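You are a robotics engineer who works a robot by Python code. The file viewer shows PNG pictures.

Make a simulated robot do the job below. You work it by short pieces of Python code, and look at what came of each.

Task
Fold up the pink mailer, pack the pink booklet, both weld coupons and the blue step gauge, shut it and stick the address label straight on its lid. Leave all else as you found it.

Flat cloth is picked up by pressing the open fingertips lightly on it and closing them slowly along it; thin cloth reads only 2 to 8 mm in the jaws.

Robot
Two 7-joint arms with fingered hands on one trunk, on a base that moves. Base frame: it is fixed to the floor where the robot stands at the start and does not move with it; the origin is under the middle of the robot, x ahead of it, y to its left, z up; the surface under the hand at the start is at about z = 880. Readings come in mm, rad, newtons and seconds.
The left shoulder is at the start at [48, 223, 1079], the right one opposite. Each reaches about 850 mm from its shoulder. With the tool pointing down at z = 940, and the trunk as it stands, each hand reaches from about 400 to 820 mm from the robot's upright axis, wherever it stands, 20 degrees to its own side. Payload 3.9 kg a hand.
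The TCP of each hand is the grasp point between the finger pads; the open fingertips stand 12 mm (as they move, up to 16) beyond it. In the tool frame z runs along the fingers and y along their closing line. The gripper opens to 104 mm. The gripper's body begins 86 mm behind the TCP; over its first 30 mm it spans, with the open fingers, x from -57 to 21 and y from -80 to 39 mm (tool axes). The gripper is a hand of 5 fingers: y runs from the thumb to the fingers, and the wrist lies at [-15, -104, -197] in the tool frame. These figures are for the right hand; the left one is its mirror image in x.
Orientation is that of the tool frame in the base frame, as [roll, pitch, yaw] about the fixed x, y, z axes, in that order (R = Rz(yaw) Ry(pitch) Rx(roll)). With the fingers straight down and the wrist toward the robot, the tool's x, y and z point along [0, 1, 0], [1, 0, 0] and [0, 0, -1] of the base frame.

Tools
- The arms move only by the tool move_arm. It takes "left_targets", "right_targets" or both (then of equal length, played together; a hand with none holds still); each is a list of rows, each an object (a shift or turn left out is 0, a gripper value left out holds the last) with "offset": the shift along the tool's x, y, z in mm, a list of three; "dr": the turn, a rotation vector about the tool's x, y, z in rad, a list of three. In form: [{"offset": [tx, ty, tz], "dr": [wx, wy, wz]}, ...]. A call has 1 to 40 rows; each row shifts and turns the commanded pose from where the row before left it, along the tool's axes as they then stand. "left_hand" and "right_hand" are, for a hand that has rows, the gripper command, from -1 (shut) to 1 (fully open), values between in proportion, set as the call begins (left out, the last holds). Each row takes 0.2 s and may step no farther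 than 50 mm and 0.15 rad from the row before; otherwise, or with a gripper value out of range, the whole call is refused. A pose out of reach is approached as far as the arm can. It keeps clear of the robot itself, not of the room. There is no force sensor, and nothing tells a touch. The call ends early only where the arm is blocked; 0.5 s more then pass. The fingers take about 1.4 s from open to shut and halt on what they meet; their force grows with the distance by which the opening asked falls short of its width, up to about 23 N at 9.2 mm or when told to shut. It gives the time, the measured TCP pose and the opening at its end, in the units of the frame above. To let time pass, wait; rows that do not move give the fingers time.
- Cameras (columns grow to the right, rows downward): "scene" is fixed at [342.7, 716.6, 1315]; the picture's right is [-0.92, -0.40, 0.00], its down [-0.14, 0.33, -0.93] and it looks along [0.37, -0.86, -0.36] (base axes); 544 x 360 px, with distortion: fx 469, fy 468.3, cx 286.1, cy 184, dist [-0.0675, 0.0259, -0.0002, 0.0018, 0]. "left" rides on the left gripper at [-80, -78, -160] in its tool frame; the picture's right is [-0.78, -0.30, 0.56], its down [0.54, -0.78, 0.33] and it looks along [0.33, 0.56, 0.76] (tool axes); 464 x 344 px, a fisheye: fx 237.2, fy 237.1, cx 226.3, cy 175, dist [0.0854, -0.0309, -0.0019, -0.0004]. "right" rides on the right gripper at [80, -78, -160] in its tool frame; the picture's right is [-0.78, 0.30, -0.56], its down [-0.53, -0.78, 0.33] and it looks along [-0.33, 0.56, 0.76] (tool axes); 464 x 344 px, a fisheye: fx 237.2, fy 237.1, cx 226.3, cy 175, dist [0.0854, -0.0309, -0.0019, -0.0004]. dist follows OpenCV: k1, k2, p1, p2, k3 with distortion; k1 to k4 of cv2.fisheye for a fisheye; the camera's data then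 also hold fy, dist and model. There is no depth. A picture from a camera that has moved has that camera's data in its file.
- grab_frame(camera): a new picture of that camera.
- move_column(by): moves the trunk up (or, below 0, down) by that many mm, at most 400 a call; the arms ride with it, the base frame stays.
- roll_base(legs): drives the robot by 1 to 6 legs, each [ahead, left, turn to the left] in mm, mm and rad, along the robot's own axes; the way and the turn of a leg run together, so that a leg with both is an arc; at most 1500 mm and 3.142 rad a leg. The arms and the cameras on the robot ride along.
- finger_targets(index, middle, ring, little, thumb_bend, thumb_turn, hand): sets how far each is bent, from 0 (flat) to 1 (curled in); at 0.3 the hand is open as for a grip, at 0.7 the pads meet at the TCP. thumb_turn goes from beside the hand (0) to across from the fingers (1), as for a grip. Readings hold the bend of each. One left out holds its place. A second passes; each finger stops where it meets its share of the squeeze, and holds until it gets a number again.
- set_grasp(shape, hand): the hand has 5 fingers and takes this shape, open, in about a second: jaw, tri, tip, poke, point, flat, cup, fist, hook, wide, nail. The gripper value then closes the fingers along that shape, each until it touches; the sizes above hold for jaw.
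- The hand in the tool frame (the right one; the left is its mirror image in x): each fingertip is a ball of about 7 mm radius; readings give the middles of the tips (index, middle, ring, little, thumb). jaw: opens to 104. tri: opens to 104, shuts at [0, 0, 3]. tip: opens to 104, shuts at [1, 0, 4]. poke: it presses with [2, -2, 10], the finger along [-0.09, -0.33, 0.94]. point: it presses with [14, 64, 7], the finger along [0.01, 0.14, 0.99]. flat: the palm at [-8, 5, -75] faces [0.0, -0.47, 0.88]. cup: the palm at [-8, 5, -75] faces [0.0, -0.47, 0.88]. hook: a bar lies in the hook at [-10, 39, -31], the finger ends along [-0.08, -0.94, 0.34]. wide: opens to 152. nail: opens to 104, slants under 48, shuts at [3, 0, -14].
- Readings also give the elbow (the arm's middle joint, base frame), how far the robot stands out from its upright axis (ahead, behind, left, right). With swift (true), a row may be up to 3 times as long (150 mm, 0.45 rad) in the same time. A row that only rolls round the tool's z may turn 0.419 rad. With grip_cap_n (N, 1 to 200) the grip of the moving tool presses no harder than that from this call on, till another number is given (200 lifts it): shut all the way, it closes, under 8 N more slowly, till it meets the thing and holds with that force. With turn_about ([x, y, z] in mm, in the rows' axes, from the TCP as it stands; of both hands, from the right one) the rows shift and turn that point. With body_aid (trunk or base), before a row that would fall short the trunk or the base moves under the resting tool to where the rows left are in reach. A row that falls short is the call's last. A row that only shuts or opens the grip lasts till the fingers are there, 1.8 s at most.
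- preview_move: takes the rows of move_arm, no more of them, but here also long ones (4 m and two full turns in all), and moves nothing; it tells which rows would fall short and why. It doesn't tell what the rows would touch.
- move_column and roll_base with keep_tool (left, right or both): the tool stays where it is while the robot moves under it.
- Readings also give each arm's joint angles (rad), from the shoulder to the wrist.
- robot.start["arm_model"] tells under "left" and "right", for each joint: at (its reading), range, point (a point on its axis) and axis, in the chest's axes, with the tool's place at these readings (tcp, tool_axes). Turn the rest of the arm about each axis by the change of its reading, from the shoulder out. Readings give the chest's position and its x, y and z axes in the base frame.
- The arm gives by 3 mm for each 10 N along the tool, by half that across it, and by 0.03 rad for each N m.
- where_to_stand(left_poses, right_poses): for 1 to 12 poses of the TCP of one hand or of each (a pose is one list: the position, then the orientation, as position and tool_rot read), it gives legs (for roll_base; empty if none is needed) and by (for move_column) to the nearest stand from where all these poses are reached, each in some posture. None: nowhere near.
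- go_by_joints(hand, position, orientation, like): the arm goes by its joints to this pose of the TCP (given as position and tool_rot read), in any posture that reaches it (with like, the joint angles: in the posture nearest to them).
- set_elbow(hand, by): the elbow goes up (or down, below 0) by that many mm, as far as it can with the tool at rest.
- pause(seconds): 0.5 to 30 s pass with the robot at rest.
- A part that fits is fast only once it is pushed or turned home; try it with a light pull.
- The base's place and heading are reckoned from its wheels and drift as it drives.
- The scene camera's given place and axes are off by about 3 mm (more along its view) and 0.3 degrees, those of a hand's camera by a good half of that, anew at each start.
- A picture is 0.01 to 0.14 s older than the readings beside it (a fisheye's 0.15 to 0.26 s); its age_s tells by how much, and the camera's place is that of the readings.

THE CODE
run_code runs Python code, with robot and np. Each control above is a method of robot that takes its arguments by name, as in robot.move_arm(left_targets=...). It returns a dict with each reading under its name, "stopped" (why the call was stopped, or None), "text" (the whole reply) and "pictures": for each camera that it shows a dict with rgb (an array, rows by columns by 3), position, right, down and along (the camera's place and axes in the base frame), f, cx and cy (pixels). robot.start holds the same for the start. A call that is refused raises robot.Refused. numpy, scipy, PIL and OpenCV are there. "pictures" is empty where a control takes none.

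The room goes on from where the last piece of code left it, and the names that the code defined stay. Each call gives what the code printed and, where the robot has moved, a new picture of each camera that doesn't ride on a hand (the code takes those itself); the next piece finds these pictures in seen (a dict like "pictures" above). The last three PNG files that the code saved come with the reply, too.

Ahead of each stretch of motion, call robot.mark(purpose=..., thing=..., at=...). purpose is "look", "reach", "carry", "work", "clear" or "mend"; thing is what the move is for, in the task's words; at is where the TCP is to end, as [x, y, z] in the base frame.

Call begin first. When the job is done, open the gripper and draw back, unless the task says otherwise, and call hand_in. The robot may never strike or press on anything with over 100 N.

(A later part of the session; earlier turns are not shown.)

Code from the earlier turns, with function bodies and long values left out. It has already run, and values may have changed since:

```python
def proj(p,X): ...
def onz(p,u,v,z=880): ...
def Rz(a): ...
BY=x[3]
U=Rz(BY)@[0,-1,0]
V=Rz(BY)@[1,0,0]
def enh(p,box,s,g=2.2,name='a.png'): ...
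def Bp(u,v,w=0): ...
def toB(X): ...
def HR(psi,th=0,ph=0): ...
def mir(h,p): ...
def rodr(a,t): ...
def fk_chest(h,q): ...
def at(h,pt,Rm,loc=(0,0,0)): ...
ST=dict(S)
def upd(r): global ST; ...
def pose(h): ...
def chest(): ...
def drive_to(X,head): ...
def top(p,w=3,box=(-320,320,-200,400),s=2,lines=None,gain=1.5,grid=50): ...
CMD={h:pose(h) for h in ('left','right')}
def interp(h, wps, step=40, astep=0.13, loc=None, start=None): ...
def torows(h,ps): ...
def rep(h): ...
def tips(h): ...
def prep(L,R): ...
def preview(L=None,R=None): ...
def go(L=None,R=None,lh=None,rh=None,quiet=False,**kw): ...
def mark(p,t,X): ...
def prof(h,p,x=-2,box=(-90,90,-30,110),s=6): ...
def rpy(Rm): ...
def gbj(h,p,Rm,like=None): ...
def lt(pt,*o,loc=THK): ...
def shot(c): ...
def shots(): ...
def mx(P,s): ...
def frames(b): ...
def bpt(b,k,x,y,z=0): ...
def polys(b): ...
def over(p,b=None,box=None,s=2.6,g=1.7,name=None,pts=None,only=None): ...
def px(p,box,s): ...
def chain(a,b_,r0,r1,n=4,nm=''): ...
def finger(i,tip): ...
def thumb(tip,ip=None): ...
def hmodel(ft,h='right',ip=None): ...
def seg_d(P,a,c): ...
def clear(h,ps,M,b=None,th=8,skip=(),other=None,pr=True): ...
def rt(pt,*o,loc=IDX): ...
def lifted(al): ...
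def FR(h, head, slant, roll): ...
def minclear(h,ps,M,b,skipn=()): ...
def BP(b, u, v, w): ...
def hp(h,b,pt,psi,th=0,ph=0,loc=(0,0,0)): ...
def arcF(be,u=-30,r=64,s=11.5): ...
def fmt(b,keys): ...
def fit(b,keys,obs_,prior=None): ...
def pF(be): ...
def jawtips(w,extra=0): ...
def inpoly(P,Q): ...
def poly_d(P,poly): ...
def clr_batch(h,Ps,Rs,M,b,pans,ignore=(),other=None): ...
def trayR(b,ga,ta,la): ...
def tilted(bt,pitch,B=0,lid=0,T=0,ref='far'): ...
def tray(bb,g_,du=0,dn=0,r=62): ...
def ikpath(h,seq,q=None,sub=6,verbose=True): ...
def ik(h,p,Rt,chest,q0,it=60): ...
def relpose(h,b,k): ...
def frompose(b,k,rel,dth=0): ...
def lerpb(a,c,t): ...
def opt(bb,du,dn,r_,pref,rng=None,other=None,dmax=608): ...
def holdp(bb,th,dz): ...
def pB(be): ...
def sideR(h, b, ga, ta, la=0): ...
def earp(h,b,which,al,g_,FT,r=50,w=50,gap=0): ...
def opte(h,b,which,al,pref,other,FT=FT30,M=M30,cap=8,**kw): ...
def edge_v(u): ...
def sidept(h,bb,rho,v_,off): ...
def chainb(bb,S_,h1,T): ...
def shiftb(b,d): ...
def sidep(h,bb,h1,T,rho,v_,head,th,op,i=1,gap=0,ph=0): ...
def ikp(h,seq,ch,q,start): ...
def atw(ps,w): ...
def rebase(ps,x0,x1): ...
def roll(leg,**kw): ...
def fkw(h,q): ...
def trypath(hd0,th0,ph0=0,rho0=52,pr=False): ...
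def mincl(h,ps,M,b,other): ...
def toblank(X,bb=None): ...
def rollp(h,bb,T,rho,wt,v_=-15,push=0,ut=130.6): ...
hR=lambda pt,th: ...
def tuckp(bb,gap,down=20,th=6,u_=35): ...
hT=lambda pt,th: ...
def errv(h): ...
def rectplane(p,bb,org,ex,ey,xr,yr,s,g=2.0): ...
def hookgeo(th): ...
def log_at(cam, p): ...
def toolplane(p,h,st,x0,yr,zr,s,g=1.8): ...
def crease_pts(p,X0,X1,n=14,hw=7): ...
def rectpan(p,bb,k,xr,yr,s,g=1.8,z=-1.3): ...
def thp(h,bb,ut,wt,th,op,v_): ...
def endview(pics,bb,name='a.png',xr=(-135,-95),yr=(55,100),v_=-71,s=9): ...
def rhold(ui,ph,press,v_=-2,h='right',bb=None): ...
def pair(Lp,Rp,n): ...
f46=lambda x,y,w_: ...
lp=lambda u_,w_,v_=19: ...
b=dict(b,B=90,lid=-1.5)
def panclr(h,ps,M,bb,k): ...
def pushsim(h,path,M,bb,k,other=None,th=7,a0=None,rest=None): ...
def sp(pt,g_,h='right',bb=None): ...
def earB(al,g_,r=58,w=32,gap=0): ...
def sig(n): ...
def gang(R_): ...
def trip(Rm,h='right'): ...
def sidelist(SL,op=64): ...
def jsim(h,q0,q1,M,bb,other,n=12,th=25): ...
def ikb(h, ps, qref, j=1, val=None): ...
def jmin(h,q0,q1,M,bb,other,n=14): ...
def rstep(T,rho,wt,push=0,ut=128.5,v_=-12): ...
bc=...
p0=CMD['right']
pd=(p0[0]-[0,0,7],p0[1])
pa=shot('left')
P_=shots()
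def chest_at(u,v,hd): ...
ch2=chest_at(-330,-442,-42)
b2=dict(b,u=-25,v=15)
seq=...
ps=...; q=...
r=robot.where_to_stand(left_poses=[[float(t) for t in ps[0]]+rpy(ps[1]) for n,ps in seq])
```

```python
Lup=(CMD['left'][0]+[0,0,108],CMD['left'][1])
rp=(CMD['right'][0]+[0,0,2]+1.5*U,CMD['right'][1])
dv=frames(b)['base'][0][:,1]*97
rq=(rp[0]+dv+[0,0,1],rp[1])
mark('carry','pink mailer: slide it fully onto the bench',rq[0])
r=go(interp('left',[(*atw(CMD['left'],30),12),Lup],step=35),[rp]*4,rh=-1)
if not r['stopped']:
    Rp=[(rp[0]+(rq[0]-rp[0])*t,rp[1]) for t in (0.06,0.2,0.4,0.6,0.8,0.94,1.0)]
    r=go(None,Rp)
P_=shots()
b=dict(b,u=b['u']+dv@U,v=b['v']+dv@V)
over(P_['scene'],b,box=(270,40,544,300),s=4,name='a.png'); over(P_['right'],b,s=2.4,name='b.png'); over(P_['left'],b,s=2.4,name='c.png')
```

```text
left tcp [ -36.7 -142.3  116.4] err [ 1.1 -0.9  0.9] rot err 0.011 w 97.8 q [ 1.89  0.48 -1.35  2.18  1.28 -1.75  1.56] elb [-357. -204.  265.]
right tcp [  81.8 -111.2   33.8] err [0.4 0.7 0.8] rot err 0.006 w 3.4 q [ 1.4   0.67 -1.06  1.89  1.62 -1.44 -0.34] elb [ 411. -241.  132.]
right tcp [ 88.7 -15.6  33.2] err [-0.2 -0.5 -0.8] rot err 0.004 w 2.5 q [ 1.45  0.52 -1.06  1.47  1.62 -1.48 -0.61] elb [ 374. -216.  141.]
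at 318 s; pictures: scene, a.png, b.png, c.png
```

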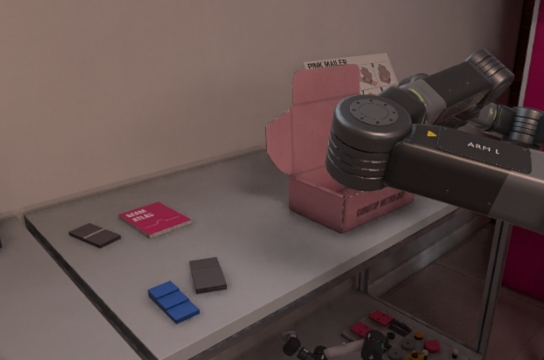

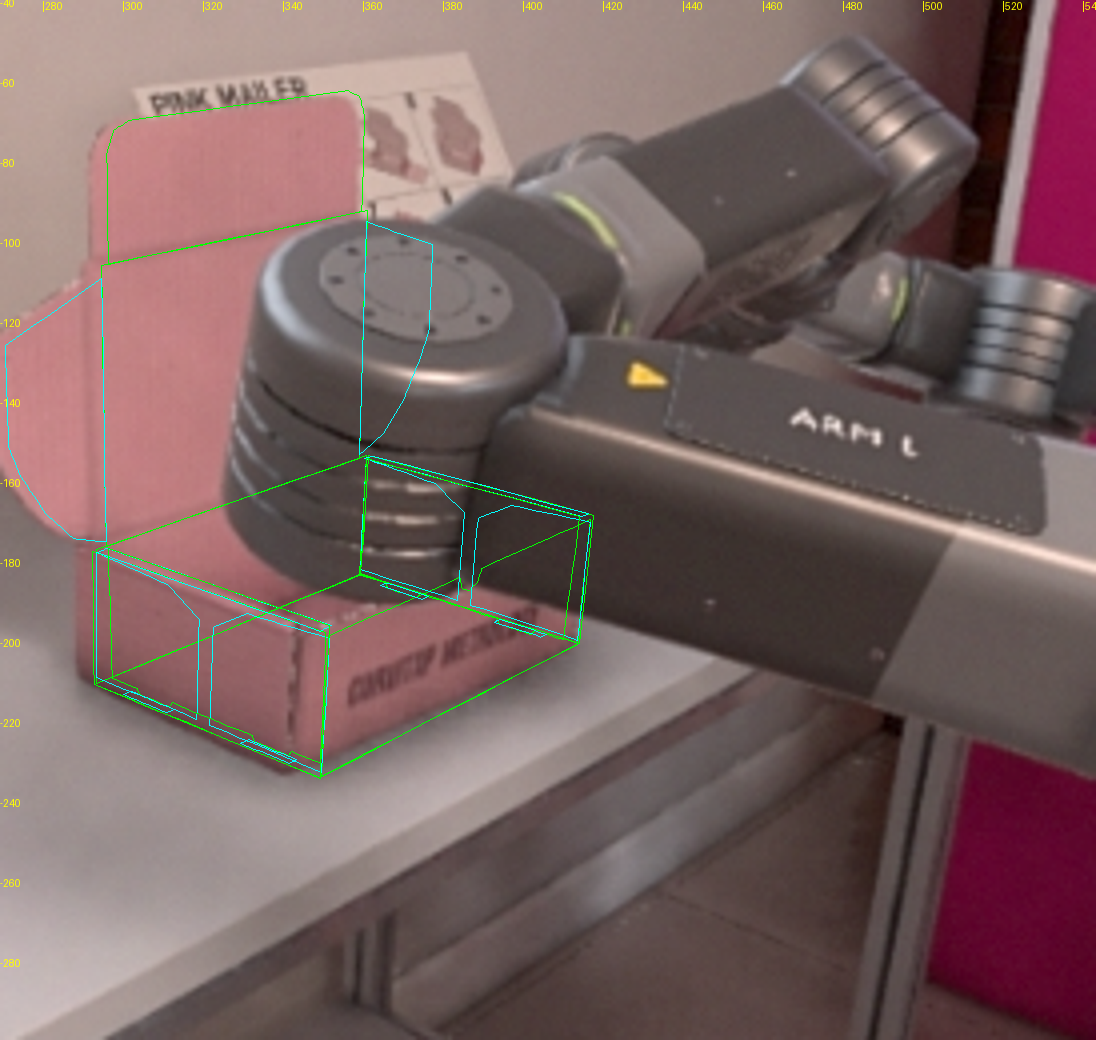

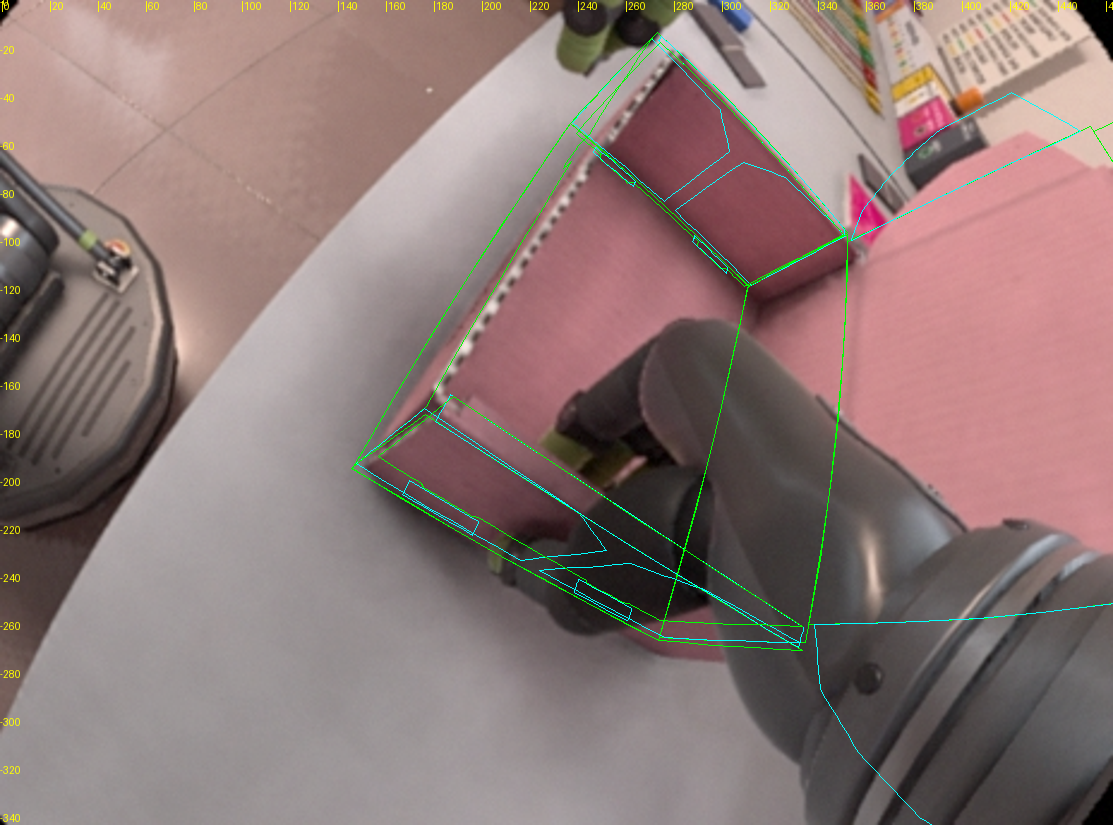

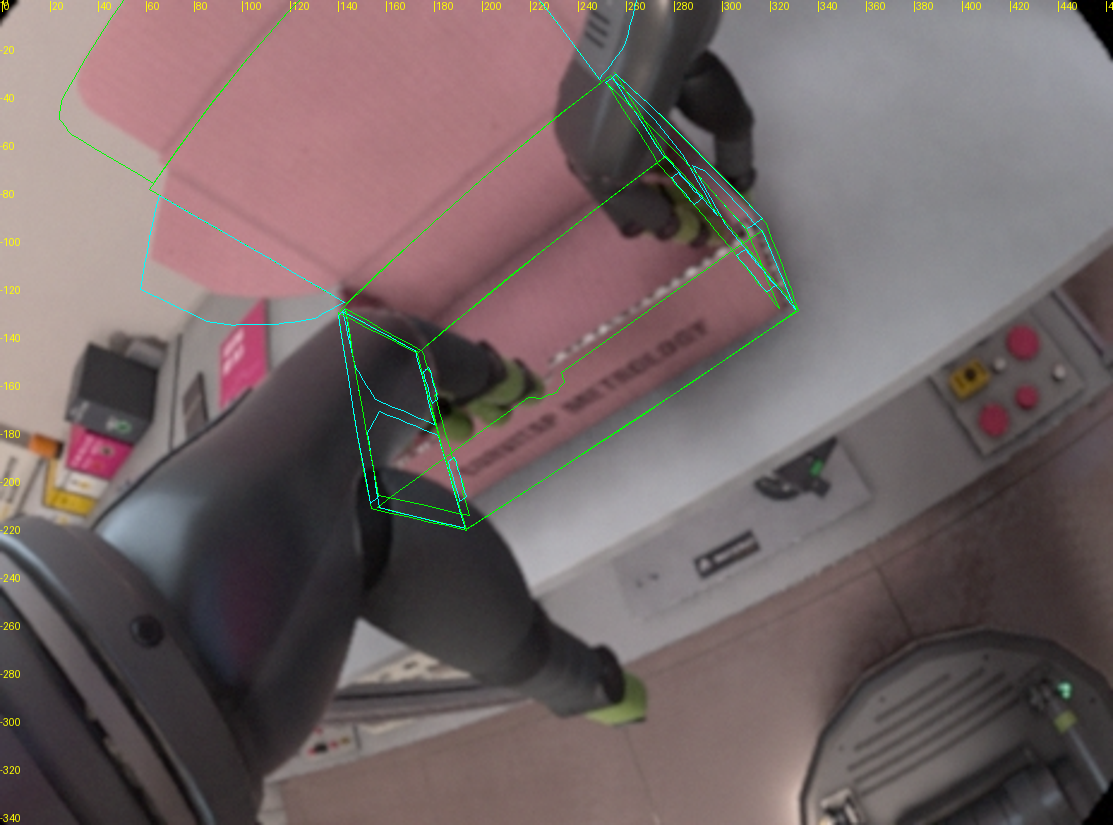

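```python
p0=CMD['right']
up=(p0[0]+[0,0,78],HR(86,0,0)); back=at('right',(150,-90,140),HR(70,8,0))
mark('clear','pink mailer',back[0])
Rp=[(p0[0]+[0,0,1],p0[1]),(p0[0]+[0,0,5],p0[1])]+interp('right',[(*up,28),back],step=40,start=(p0[0]+[0,0,5],p0[1]))
r=go(None,Rp,rh=34/52-1)
P_=shots()
b['yaw']=-8; b['v']+=7
over(P_['scene'],b,box=(250,40,460,250),s=5,name='a.png'); over(P_['right'],b,s=2.4,name='b.png'); over(P_['left'],b,s=2.4,name='c.png')
```

```text
right tcp [152.5 -89.2 140.1] err [2.5 0.8 0.1] rot err 0.008 w 33.3 q [ 1.43  0.91 -0.83  1.9   1.8  -1.36 -0.26] elb [ 472. -290.  163.]
at 321 s; pictures: scene, a.png, b.png, c.png
```

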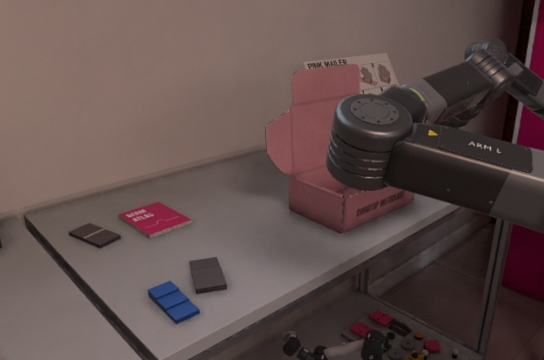

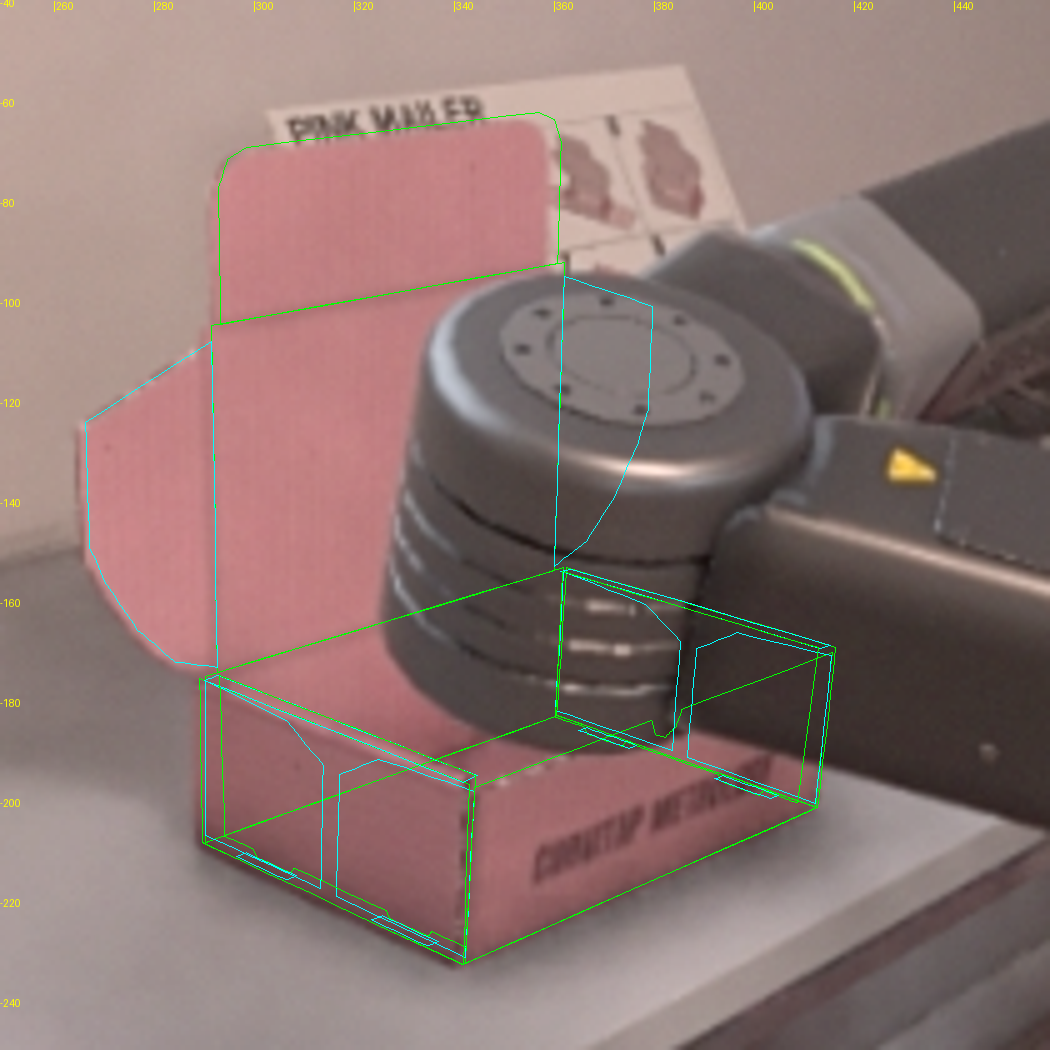

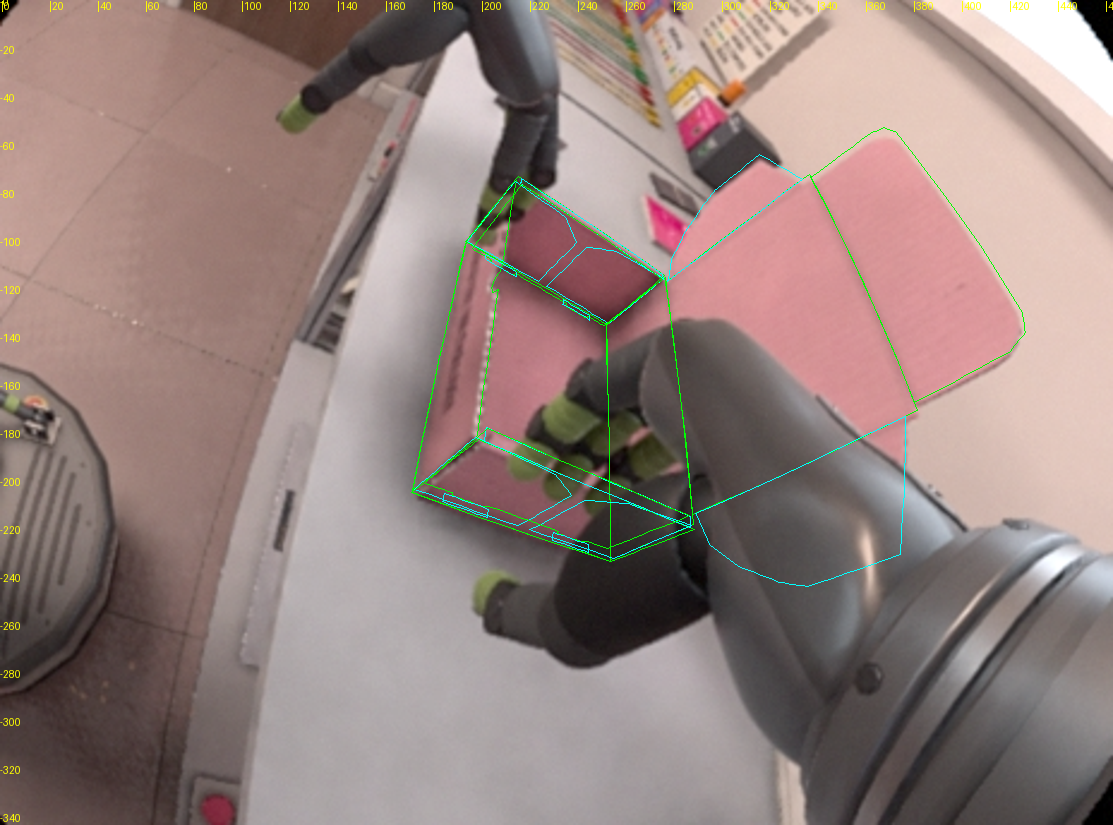

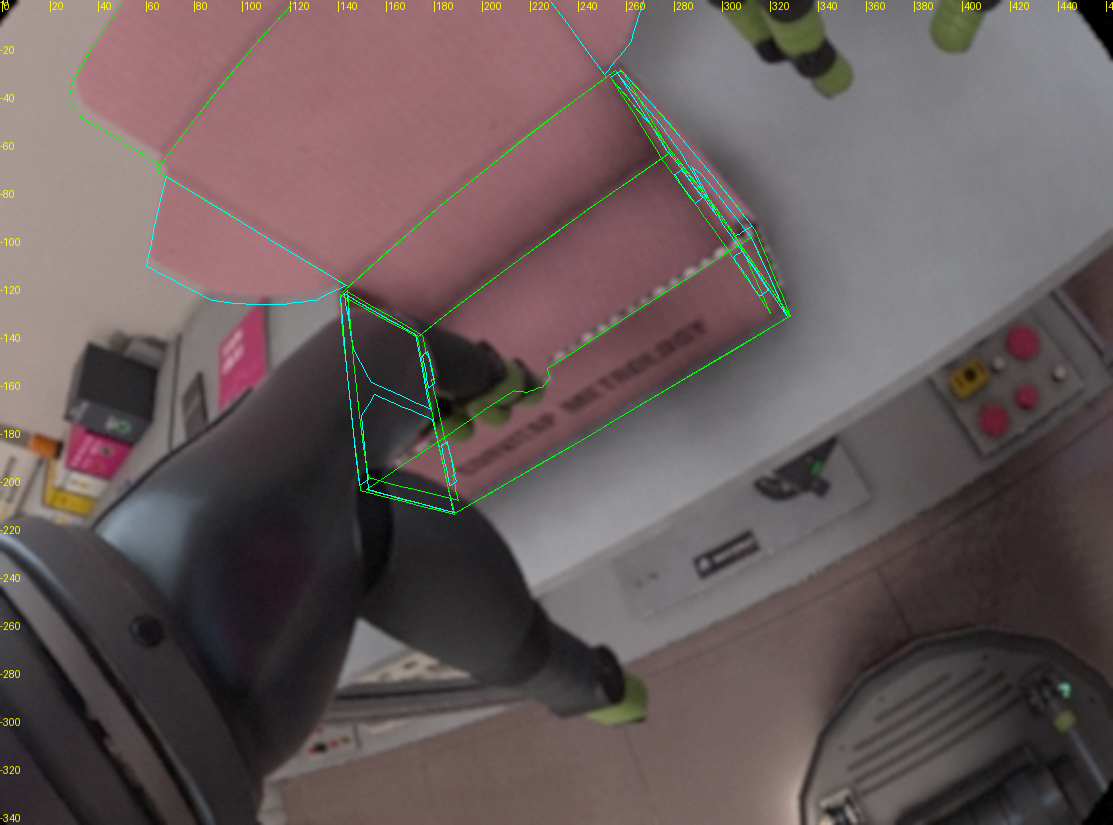

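```python
b['v']+=2
S1=P_['scene']
mark('reach','pink booklet',Bp(-367,308,10))
leg=drive_to(Bp(-370,-440,0),BY+np.radians(-45)); print(leg)
r=roll(leg); print(r['text'][:300])
rep('left'); rep('right')
P_=shots()
over(P_['scene'],b,s=2.4,name='a.png'); over(P_['right'],b,s=2.4,name='b.png'); over(P_['left'],b,s=2.4,name='c.png')
```

```text
[-47.147397231570366, 392.35872952949944, -0.7820665071434505]
[265.9, 226.9, -1.092] [-367. -437. -880.]
time_s: 323.8
left_position: [480.5, -114.4, 995.4]
left_tool_rot: [-3.099, 0.002, 0.394]
left_width: 97.8
left_shape: jaw
left_bend: [0.31, 0.3, 0.3, 0.3, 0.34, 0.97]
left_fingertips: [[-5.6, 56.9, 3.5], [11.4, 59.2, 4.4], [26.9, 59.4, -0.4], [43.1, 56.8, -19.7], [0.5, -60.4, 1.3]]
left_joint angle
left tcp [-105.  -130.2  115.4] err [0. 0. 0.] rot err 0.0 w 97.8 q [ 1.88  0.48 -1.35  2.18  1.28 -1.75  1.56] elb [-376.   52.  268.]
right tcp [  65.1 -228.8  141.6] err [0. 0. 0.] rot err 0.0 w 33.3 q [ 1.43  0.91 -0.83  1.9   1.8  -1.36 -0.26] elb [ 146. -600.  165.]
at 324 s; pictures: scene, a.png, b.png, c.png
```

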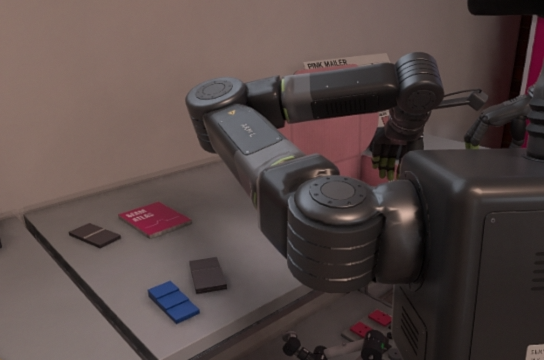

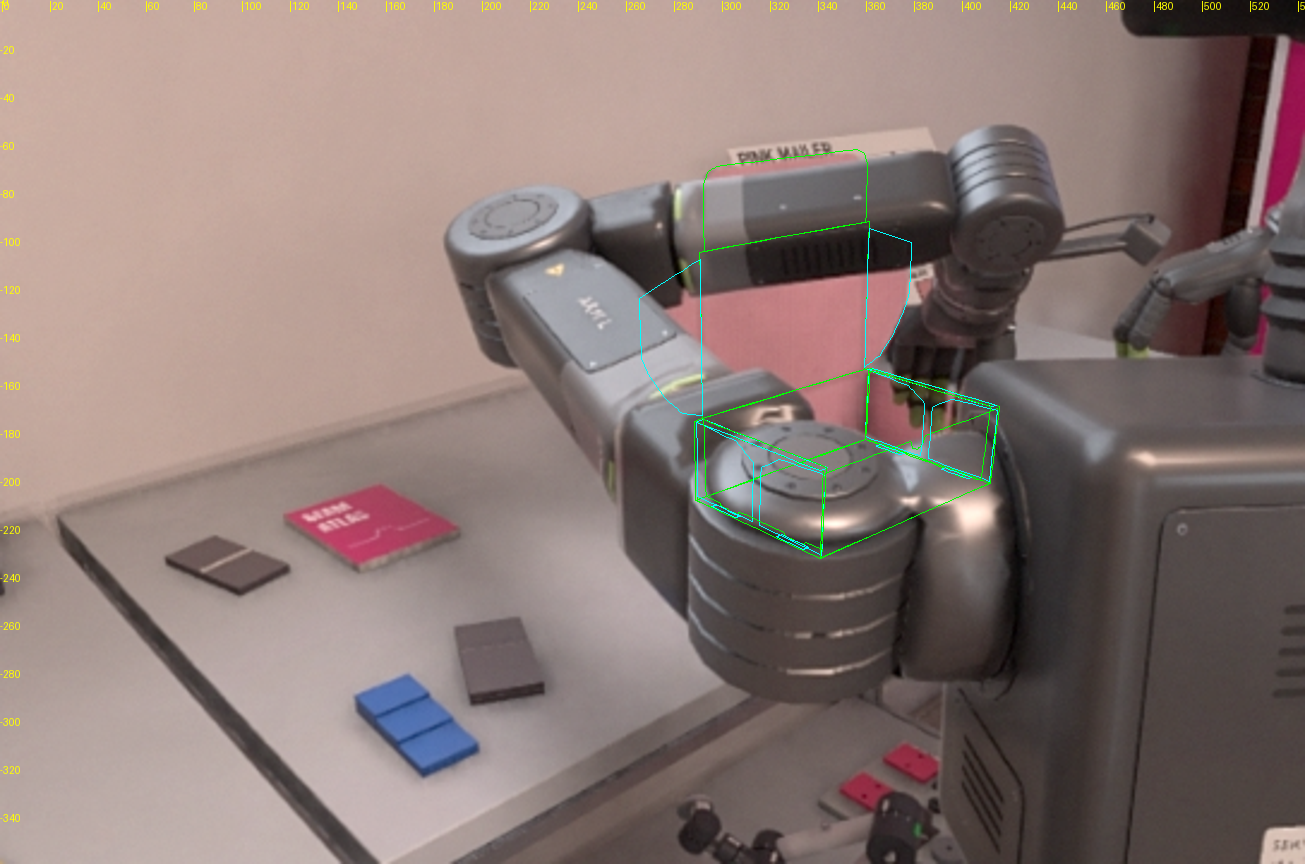

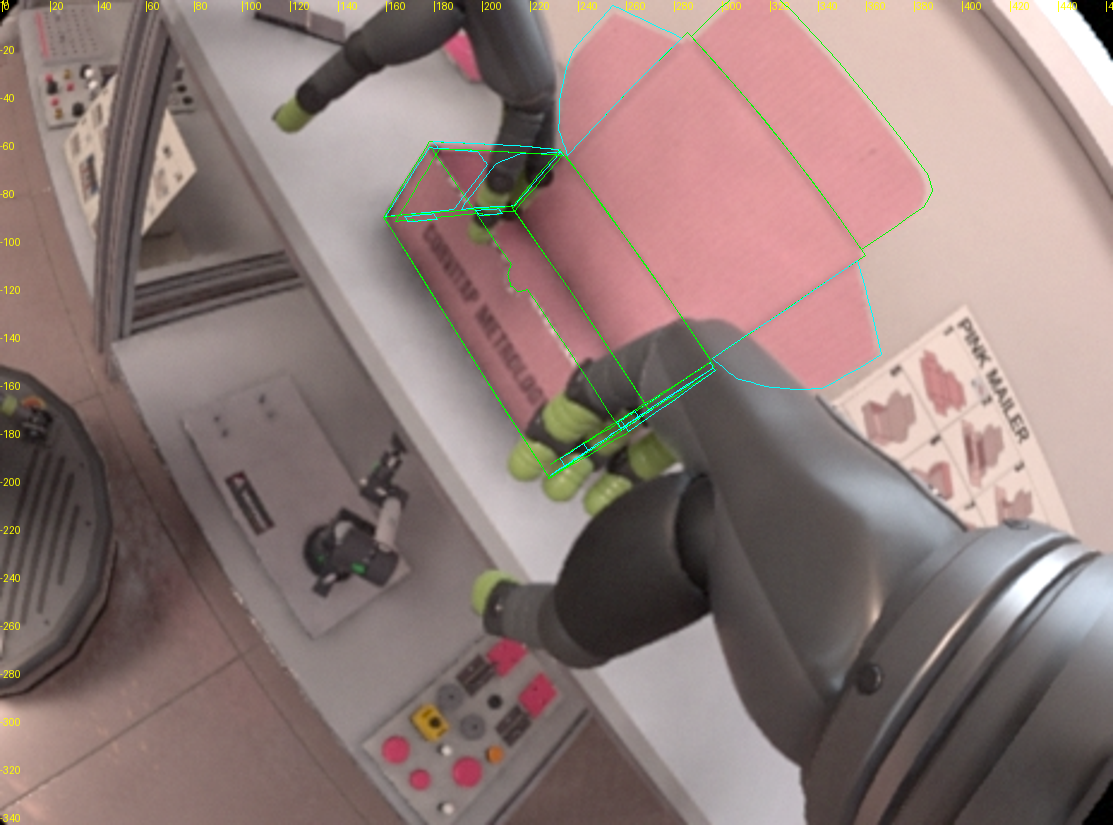

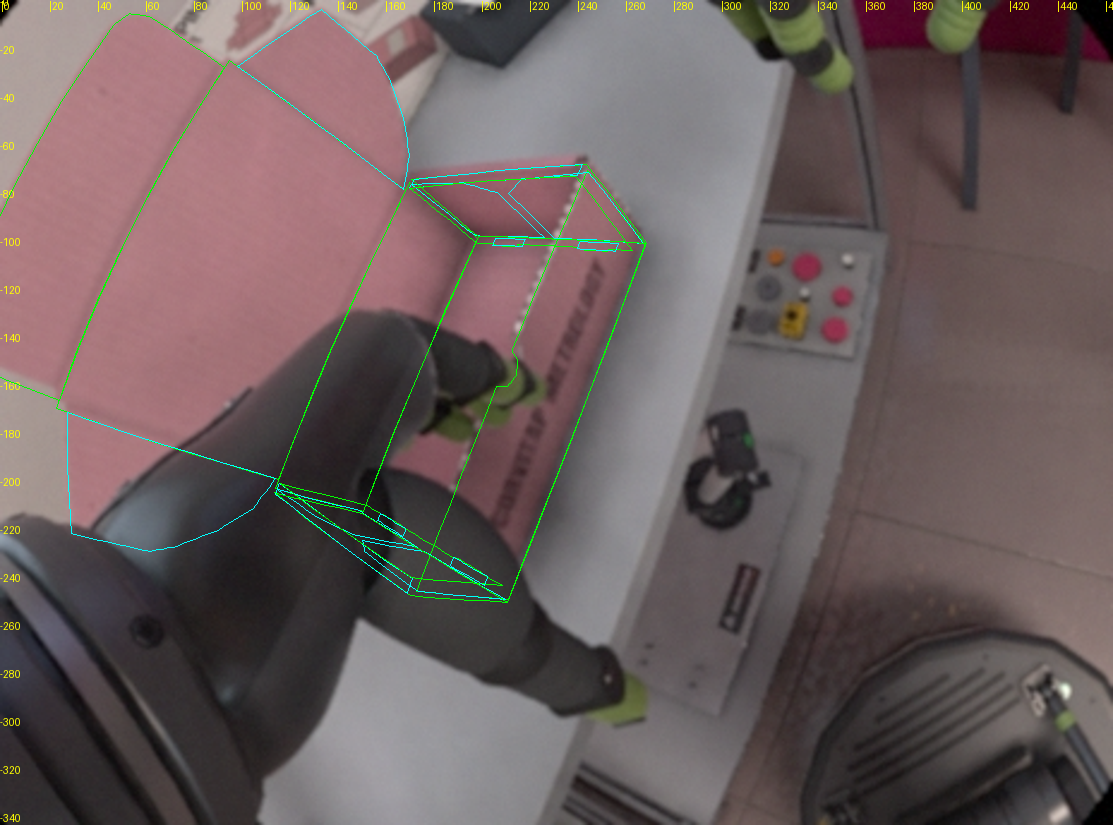

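```python
ss=[shot('scene') for i in range(4)]
sa=dict(ss[0]); sa['rgb']=np.mean([s_['rgb'] for s_ in ss]+[S1['rgb']],0).astype(np.uint8)
enh(sa,(60,190,200,255),8,g=1.8,name='a.png'); enh(sa,(140,250,240,330),10,g=1.8,name='b.png')
top(sa,w=9,box=(-580,-280,-60,420),s=2.2,gain=1.7).save('c.png')
```

```text
at 327 s; pictures: a.png, b.png, c.png
```

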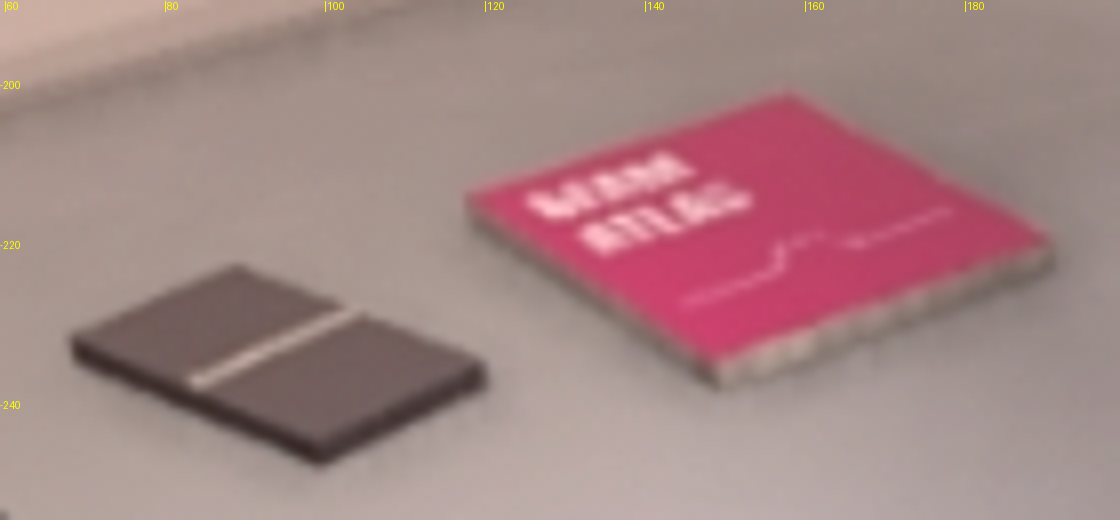

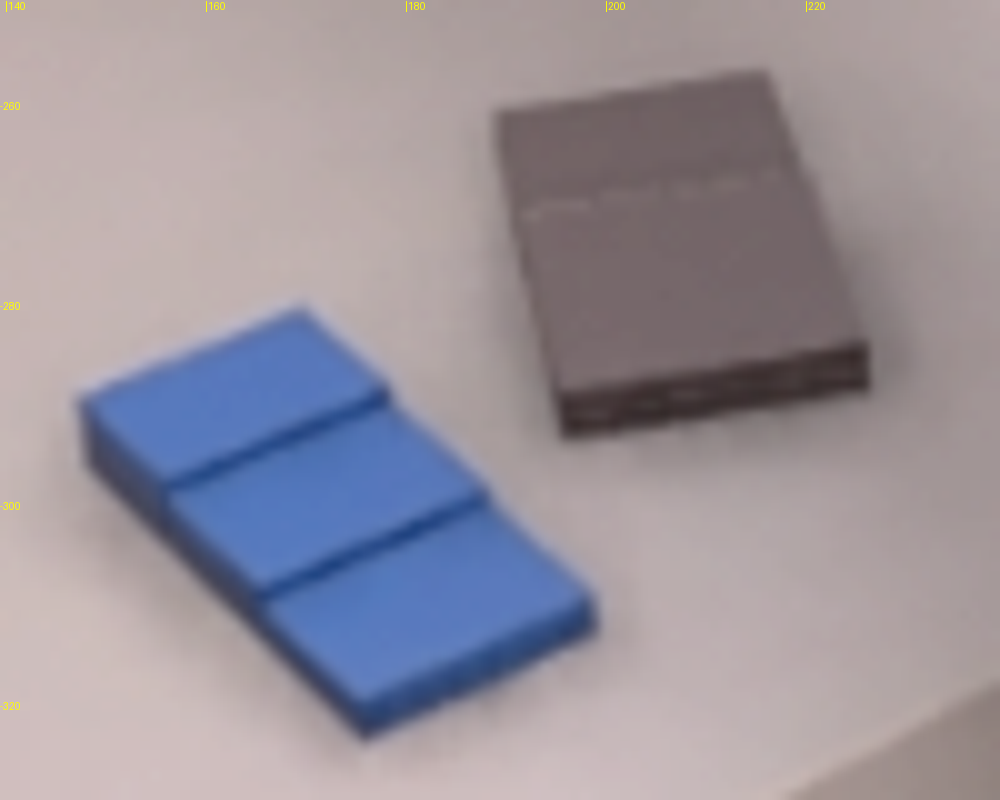

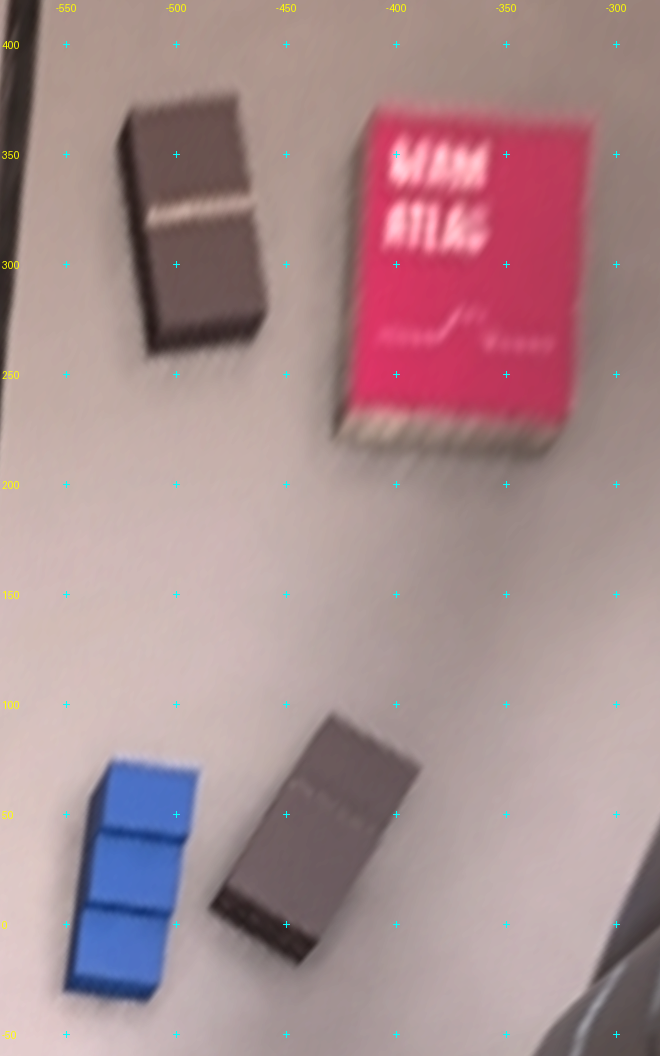

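```python
def pa_(x,y): return (60+x/8-.5,190+y/8-.5)
def pb_(x,y): return (140+x/10-.5,250+y/10-.5)
def hgt(p,bot,topp):
    B_=onz(p,*bot); ws=np.arange(0,25,0.1); d=[np.linalg.norm(proj(p,B_+[0,0,w])[0]-topp) for w in ws]; return toB(B_).round(1),round(ws[int(np.argmin(d))],1)
print('book',hgt(sa,pa_(720,392),pa_(720,362)),hgt(sa,pa_(1055,266),pa_(1055,237)),hgt(sa,pa_(467,219),pa_(466,193)))
print('book top',[toB(onz(sa,*pa_(*c),z=888.5)).round(1) for c in [(720,362),(1055,237),(790,90),(466,193)]])
print('butt',hgt(sa,pa_(321,467),pa_(320,441)),hgt(sa,pa_(488,384),pa_(487,361)),hgt(sa,pa_(71,359),pa_(70,336)))
print('butt top',[toB(onz(sa,*pa_(*c),z=887)).round(1) for c in [(320,441),(487,361),(238,263),(70,336)]])
print('lap',hgt(sa,pb_(562,440),pb_(559,390)),hgt(sa,pb_(871,390),pb_(869,340)))
print('lap top',[toB(onz(sa,*pb_(*c),z=z)).round(1) for c,z in [((559,390),890),((869,340),890),((766,68),885),((495,110),885),((520,210),890),((808,172),890)]])
print('gauge',hgt(sa,pb_(366,742),pb_(364,704)),hgt(sa,pb_(600,630),pb_(598,595)),hgt(sa,pb_(85,465),pb_(79,400)))
```

```text
book (array([-419.7,  235.9,    0. ]), np.float64(8.2)) (array([-320.5,  230. ,    0. ]), np.float64(8.4)) (array([-408.6,  374.7,    0. ]), np.float64(7.7))
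book top [array([-419.3,  234.8,    8.5]), array([-320.1,  229.3,    8.5]), array([-309.2,  365.6,    8.5]), array([-408.8,  372.7,    8.5])]
butt (array([-505.3,  275.2,    0. ]), np.float64(6.9)) (array([-455.9,  283.2,    0. ]), np.float64(6.3)) (array([-520. ,  375.9,    0. ]), np.float64(6.3))
butt top [array([-504.7,  274.5,    7. ]), array([-456.1,  281.6,    7. ]), array([-470.5,  381.8,    7. ]), array([-519.8,  374.1,    7. ])]
lap (array([-477.7,   18.6,    0. ]), np.float64(9.4)) (array([-435.4,   -7.9,    0. ]), np.float64(9.5))
lap top [array([-478. ,   17.7,   10. ]), array([-435.7,   -8.6,   10. ]), array([-383.8,   77.1,    5. ]), array([-425.5,  102.1,    5. ]), array([-448.4,   65.2,   10. ]), array([-407.9,   37.8,   10. ])]
gauge (array([-544.8,  -20.2,    0. ]), np.float64(6.7)) (array([-505.2,  -24.8,    0. ]), np.float64(6.3)) (array([-532.7,   69.9,    0. ]), np.float64(12.1))
at 327 s; pictures: none, as the robot has not moved
```

```python
IT={'book':dict(c=(-364.3,300.6),a=-4.5,W=100,L=138,H=8.2),'butt':dict(c=(-487.8,328),a=8.5,W=50,L=100,H=6.5),'lap':dict(c=(-430.7,47),a=-31.7,W=50,L=100,H=9.5),'gauge':dict(c=(-519.2,27.2),a=-6.6,W=40,L=100,H=9.5)}
def corners(it,w=None):
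    a=np.radians(it['a']); ex=np.array([np.cos(a),np.sin(a)]); ey=np.array([-np.sin(a),np.cos(a)])
    return np.array([Bp(*(np.array(it['c'])+sx*ex*it['W']/2+sy*ey*it['L']/2),it['H'] if w is None else w) for sx,sy in [(-1,-1),(1,-1),(1,1),(-1,1)]])
def gp(it,w,th=0,dl=0,ph=0,du=0):
    a=np.radians(it['a']); c=np.array(it['c'])+dl*np.array([-np.sin(a),np.cos(a)])+du*np.array([np.cos(a),np.sin(a)])
    return at('left',(c[0],c[1],w),HR(it['a']-90,th,ph))
w1=at('left',(-270,-40,135),HR(-70)); w2=at('left',(-350,150,125),HR(-88)); w3=gp(IT['book'],62,dl=-3)
Lp=interp('left',[w1,w2,w3],step=45)
MW=hmodel(np.array([[6,75,-3],[-11,75,-2],[-28,76,-6],[-43,72,-25],[0,-76,-4.]]))
for ps in Lp: print(toB(ps[0]).round(),clear('left',ps,MW,b,30))
preview(Lp+[gp(IT['book'],9,dl=-3)])
```

```text
[-138. -112.  119.] []
[-171.  -94.  123.] []
[-204.  -76.  127.] []
[-237.  -58.  131.] []
[-270.  -40.  135.] []
[-286.   -2.  133.] []
[-302.   36.  131.] []
[-318.   74.  129.] []
[-334.  112.  127.] []
[-350.  150.  125.] []
[-354.  187.  109.] []
[-357.  224.   94.] []
[-361.  261.   78.] []
[-365.  298.   62.] []
15 rows: every row is in reach
left fingertips at the last pose, as now bent (base frame): [[938.0, -45.0, 888.0], [953.0, -53.0, 887.0], [968.0, -60.0, 891.0], [984.0, -63.0, 910.0], [988.0, 62.0, 889.0]]
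at 329 s; pictures: scene
```

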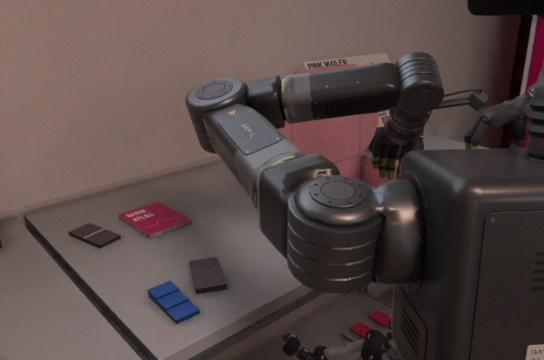

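```python
mark('reach','pink booklet',gp(IT['book'],9,dl=-3)[0])
r=upd(robot.set_grasp(shape='wide',hand='left')); print(ST['left_width'],ST['left_fingertips'])
w1=at('left',(-245,-20,130),HR(-68)); w2=at('left',(-335,150,115),HR(-86))
r=go(interp('left',[w1,w2,w3],step=45),lh=118/76-1)
print(ST['left_width'],ST['left_fingertips'],ST['left_bend']); print(tips('left').round(1))
P_=shots()
over(P_['left'],None,s=2.4,name='a.png',pts=np.vstack([corners(IT['book']),corners(IT['butt'])])); over(P_['scene'],None,box=(40,100,300,340),s=4,name='b.png',pts=[Bp(*t) for t in tips('left')])
```

```text
149.5 [[-5.5, 82.1, -13.5], [10.8, 82.0, -13.4], [27.6, 81.7, -14.8], [45.9, 76.2, -35.2], [0.5, -83.5, -14.3]]
left tcp [-364.1  297.9   61.1] err [ 0.5  0.3 -0.9] rot err 0.004 w 117.6 q [ 1.58  1.22 -1.15  1.01  1.93 -1.49 -1.05] elb [-606.   58.  193.]
117.6 [[-6.1, 65.2, -0.7], [11.6, 65.6, 0.0], [27.3, 65.3, -3.8], [42.9, 62.6, -22.7], [-0.3, -67.1, -1.8]] [0.27, 0.26, 0.26, 0.22, 0.08, 0.97]
[[-299.5  286.9   61.6]
 [-297.8  304.5   60.9]
 [-296.9  320.2   64.7]
 [-298.3  335.9   83.6]
 [-431.   302.8   63.1]]
at 334 s; pictures: scene, a.png, b.png
```

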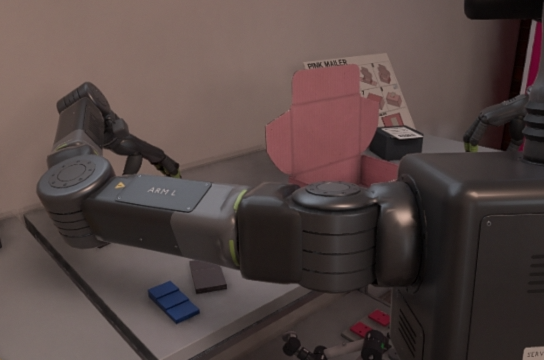

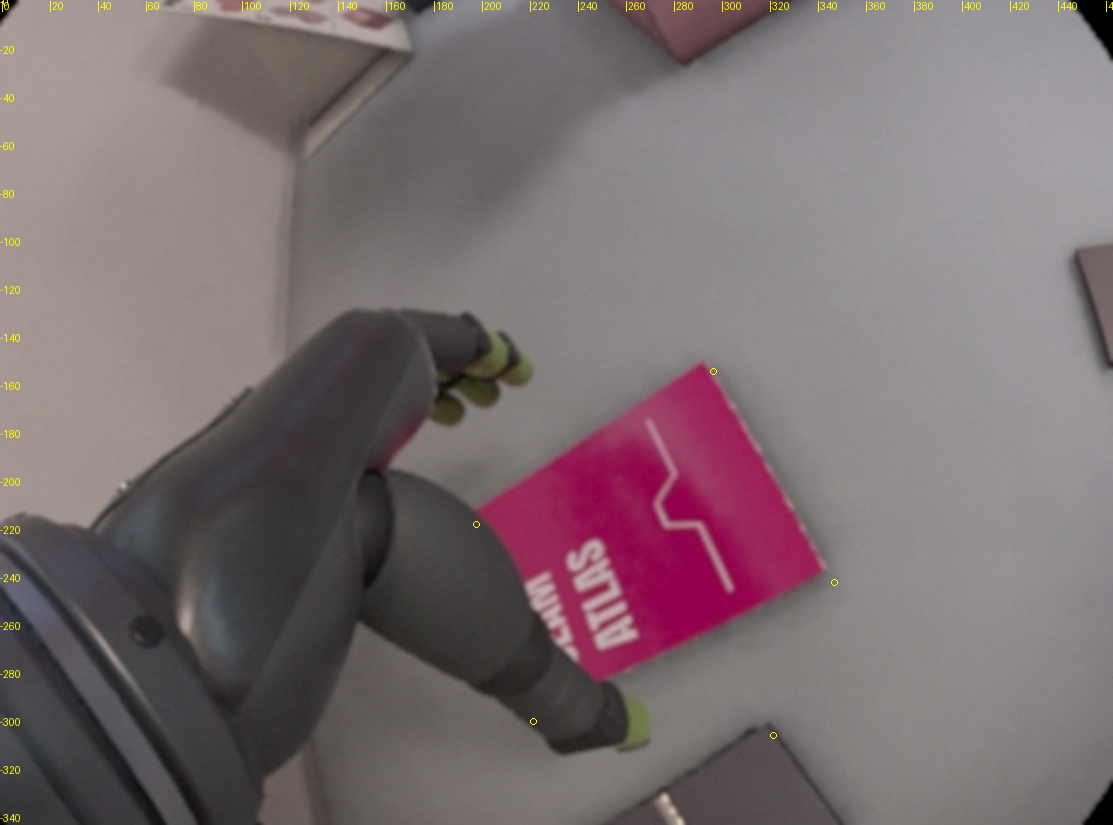

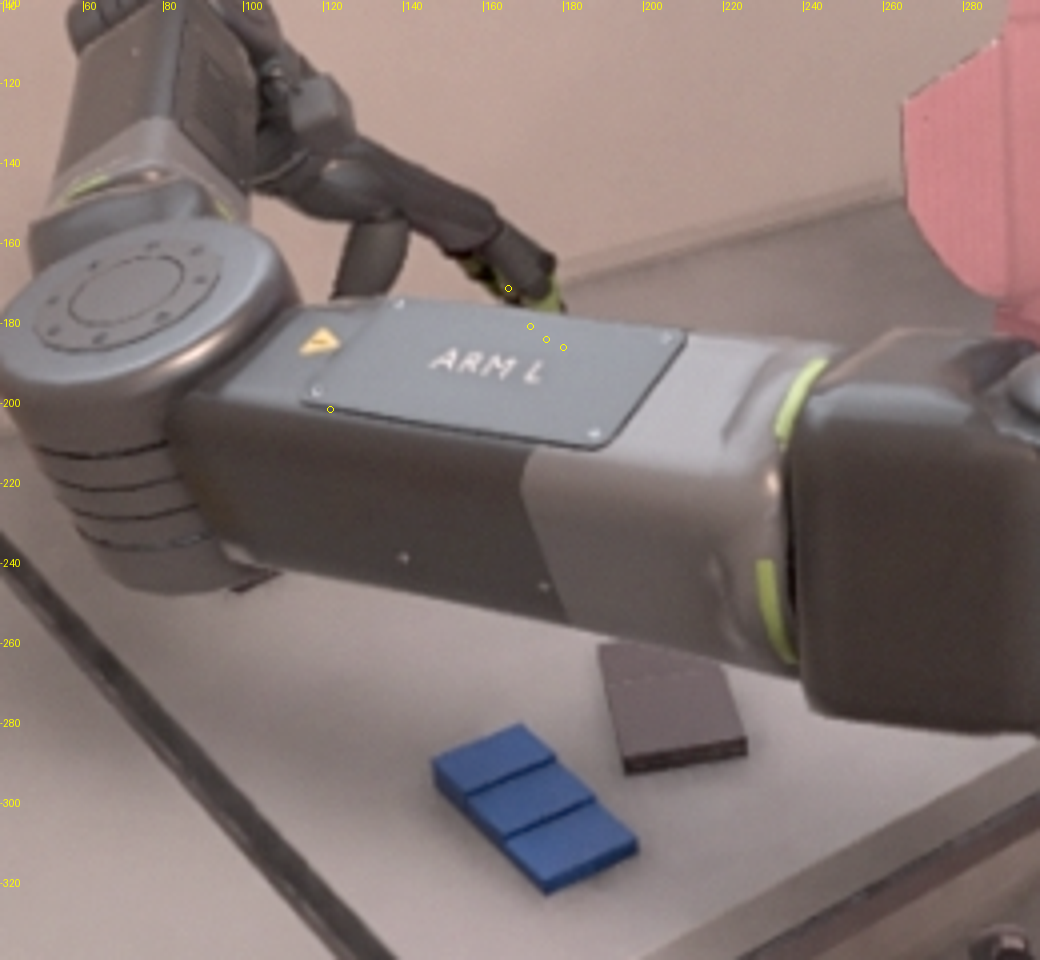

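```python
pl=P_['left']
def f24(x,y): return (x/2.4-.5,y/2.4-.5)
for n,c,z in [('book NR',(704,361),8.2),('book NL',(824,568),8.2),('book R edge',(480,510),8.2),('book L edge',(600,681),8.2),('butt NR',(769,723),6.5),('butt R edge',(612,824),6.5),('butt near edge',(838,824),6.5),('lap far R',(1075,250),5),('box BL',(684,64),0)]:
    print(n,toB(onz(pl,*f24(*c),z=880+z)).round(1))
print(toB(corners(IT['book'])).round(1),toB(corners(IT['butt'])).round(1),toB(corners(IT['lap'])).round(1),BP(b,-120.8,81.2,0))
top(pl,w=8,box=(-560,-260,180,420),s=3.5,gain=1.7,grid=20).save('a.png')
```

```text
book NR [-312.7  228.7    8.2]
book NL [-413.1  236.3    8.2]
book R edge [-303.4  360.4    8.2]
book L edge [-406.3  335.4    8.2]
butt NR [-450.8  281.5    6.5]
butt R edge [-461.6  357.3    6.5]
butt near edge [-495.   276.1    6.5]
lap far R [-377.9   77.1    5. ]
box BL [-121.   115.4    0. ]
[[-419.6  235.7    8.2]
 [-319.9  227.9    8.2]
 [-309.   365.5    8.2]
 [-408.7  373.3    8.2]] [[-505.1  274.9    6.5]
 [-455.7  282.2    6.5]
 [-470.5  381.1    6.5]
 [-519.9  373.8    6.5]] [[-478.2   17.6    9.5]
 [-435.7   -8.7    9.5]
 [-383.2   76.4    9.5]
 [-425.7  102.7    9.5]] [-132.73243486  123.0947032     0.        ]
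at 334 s; pictures: a.png
```

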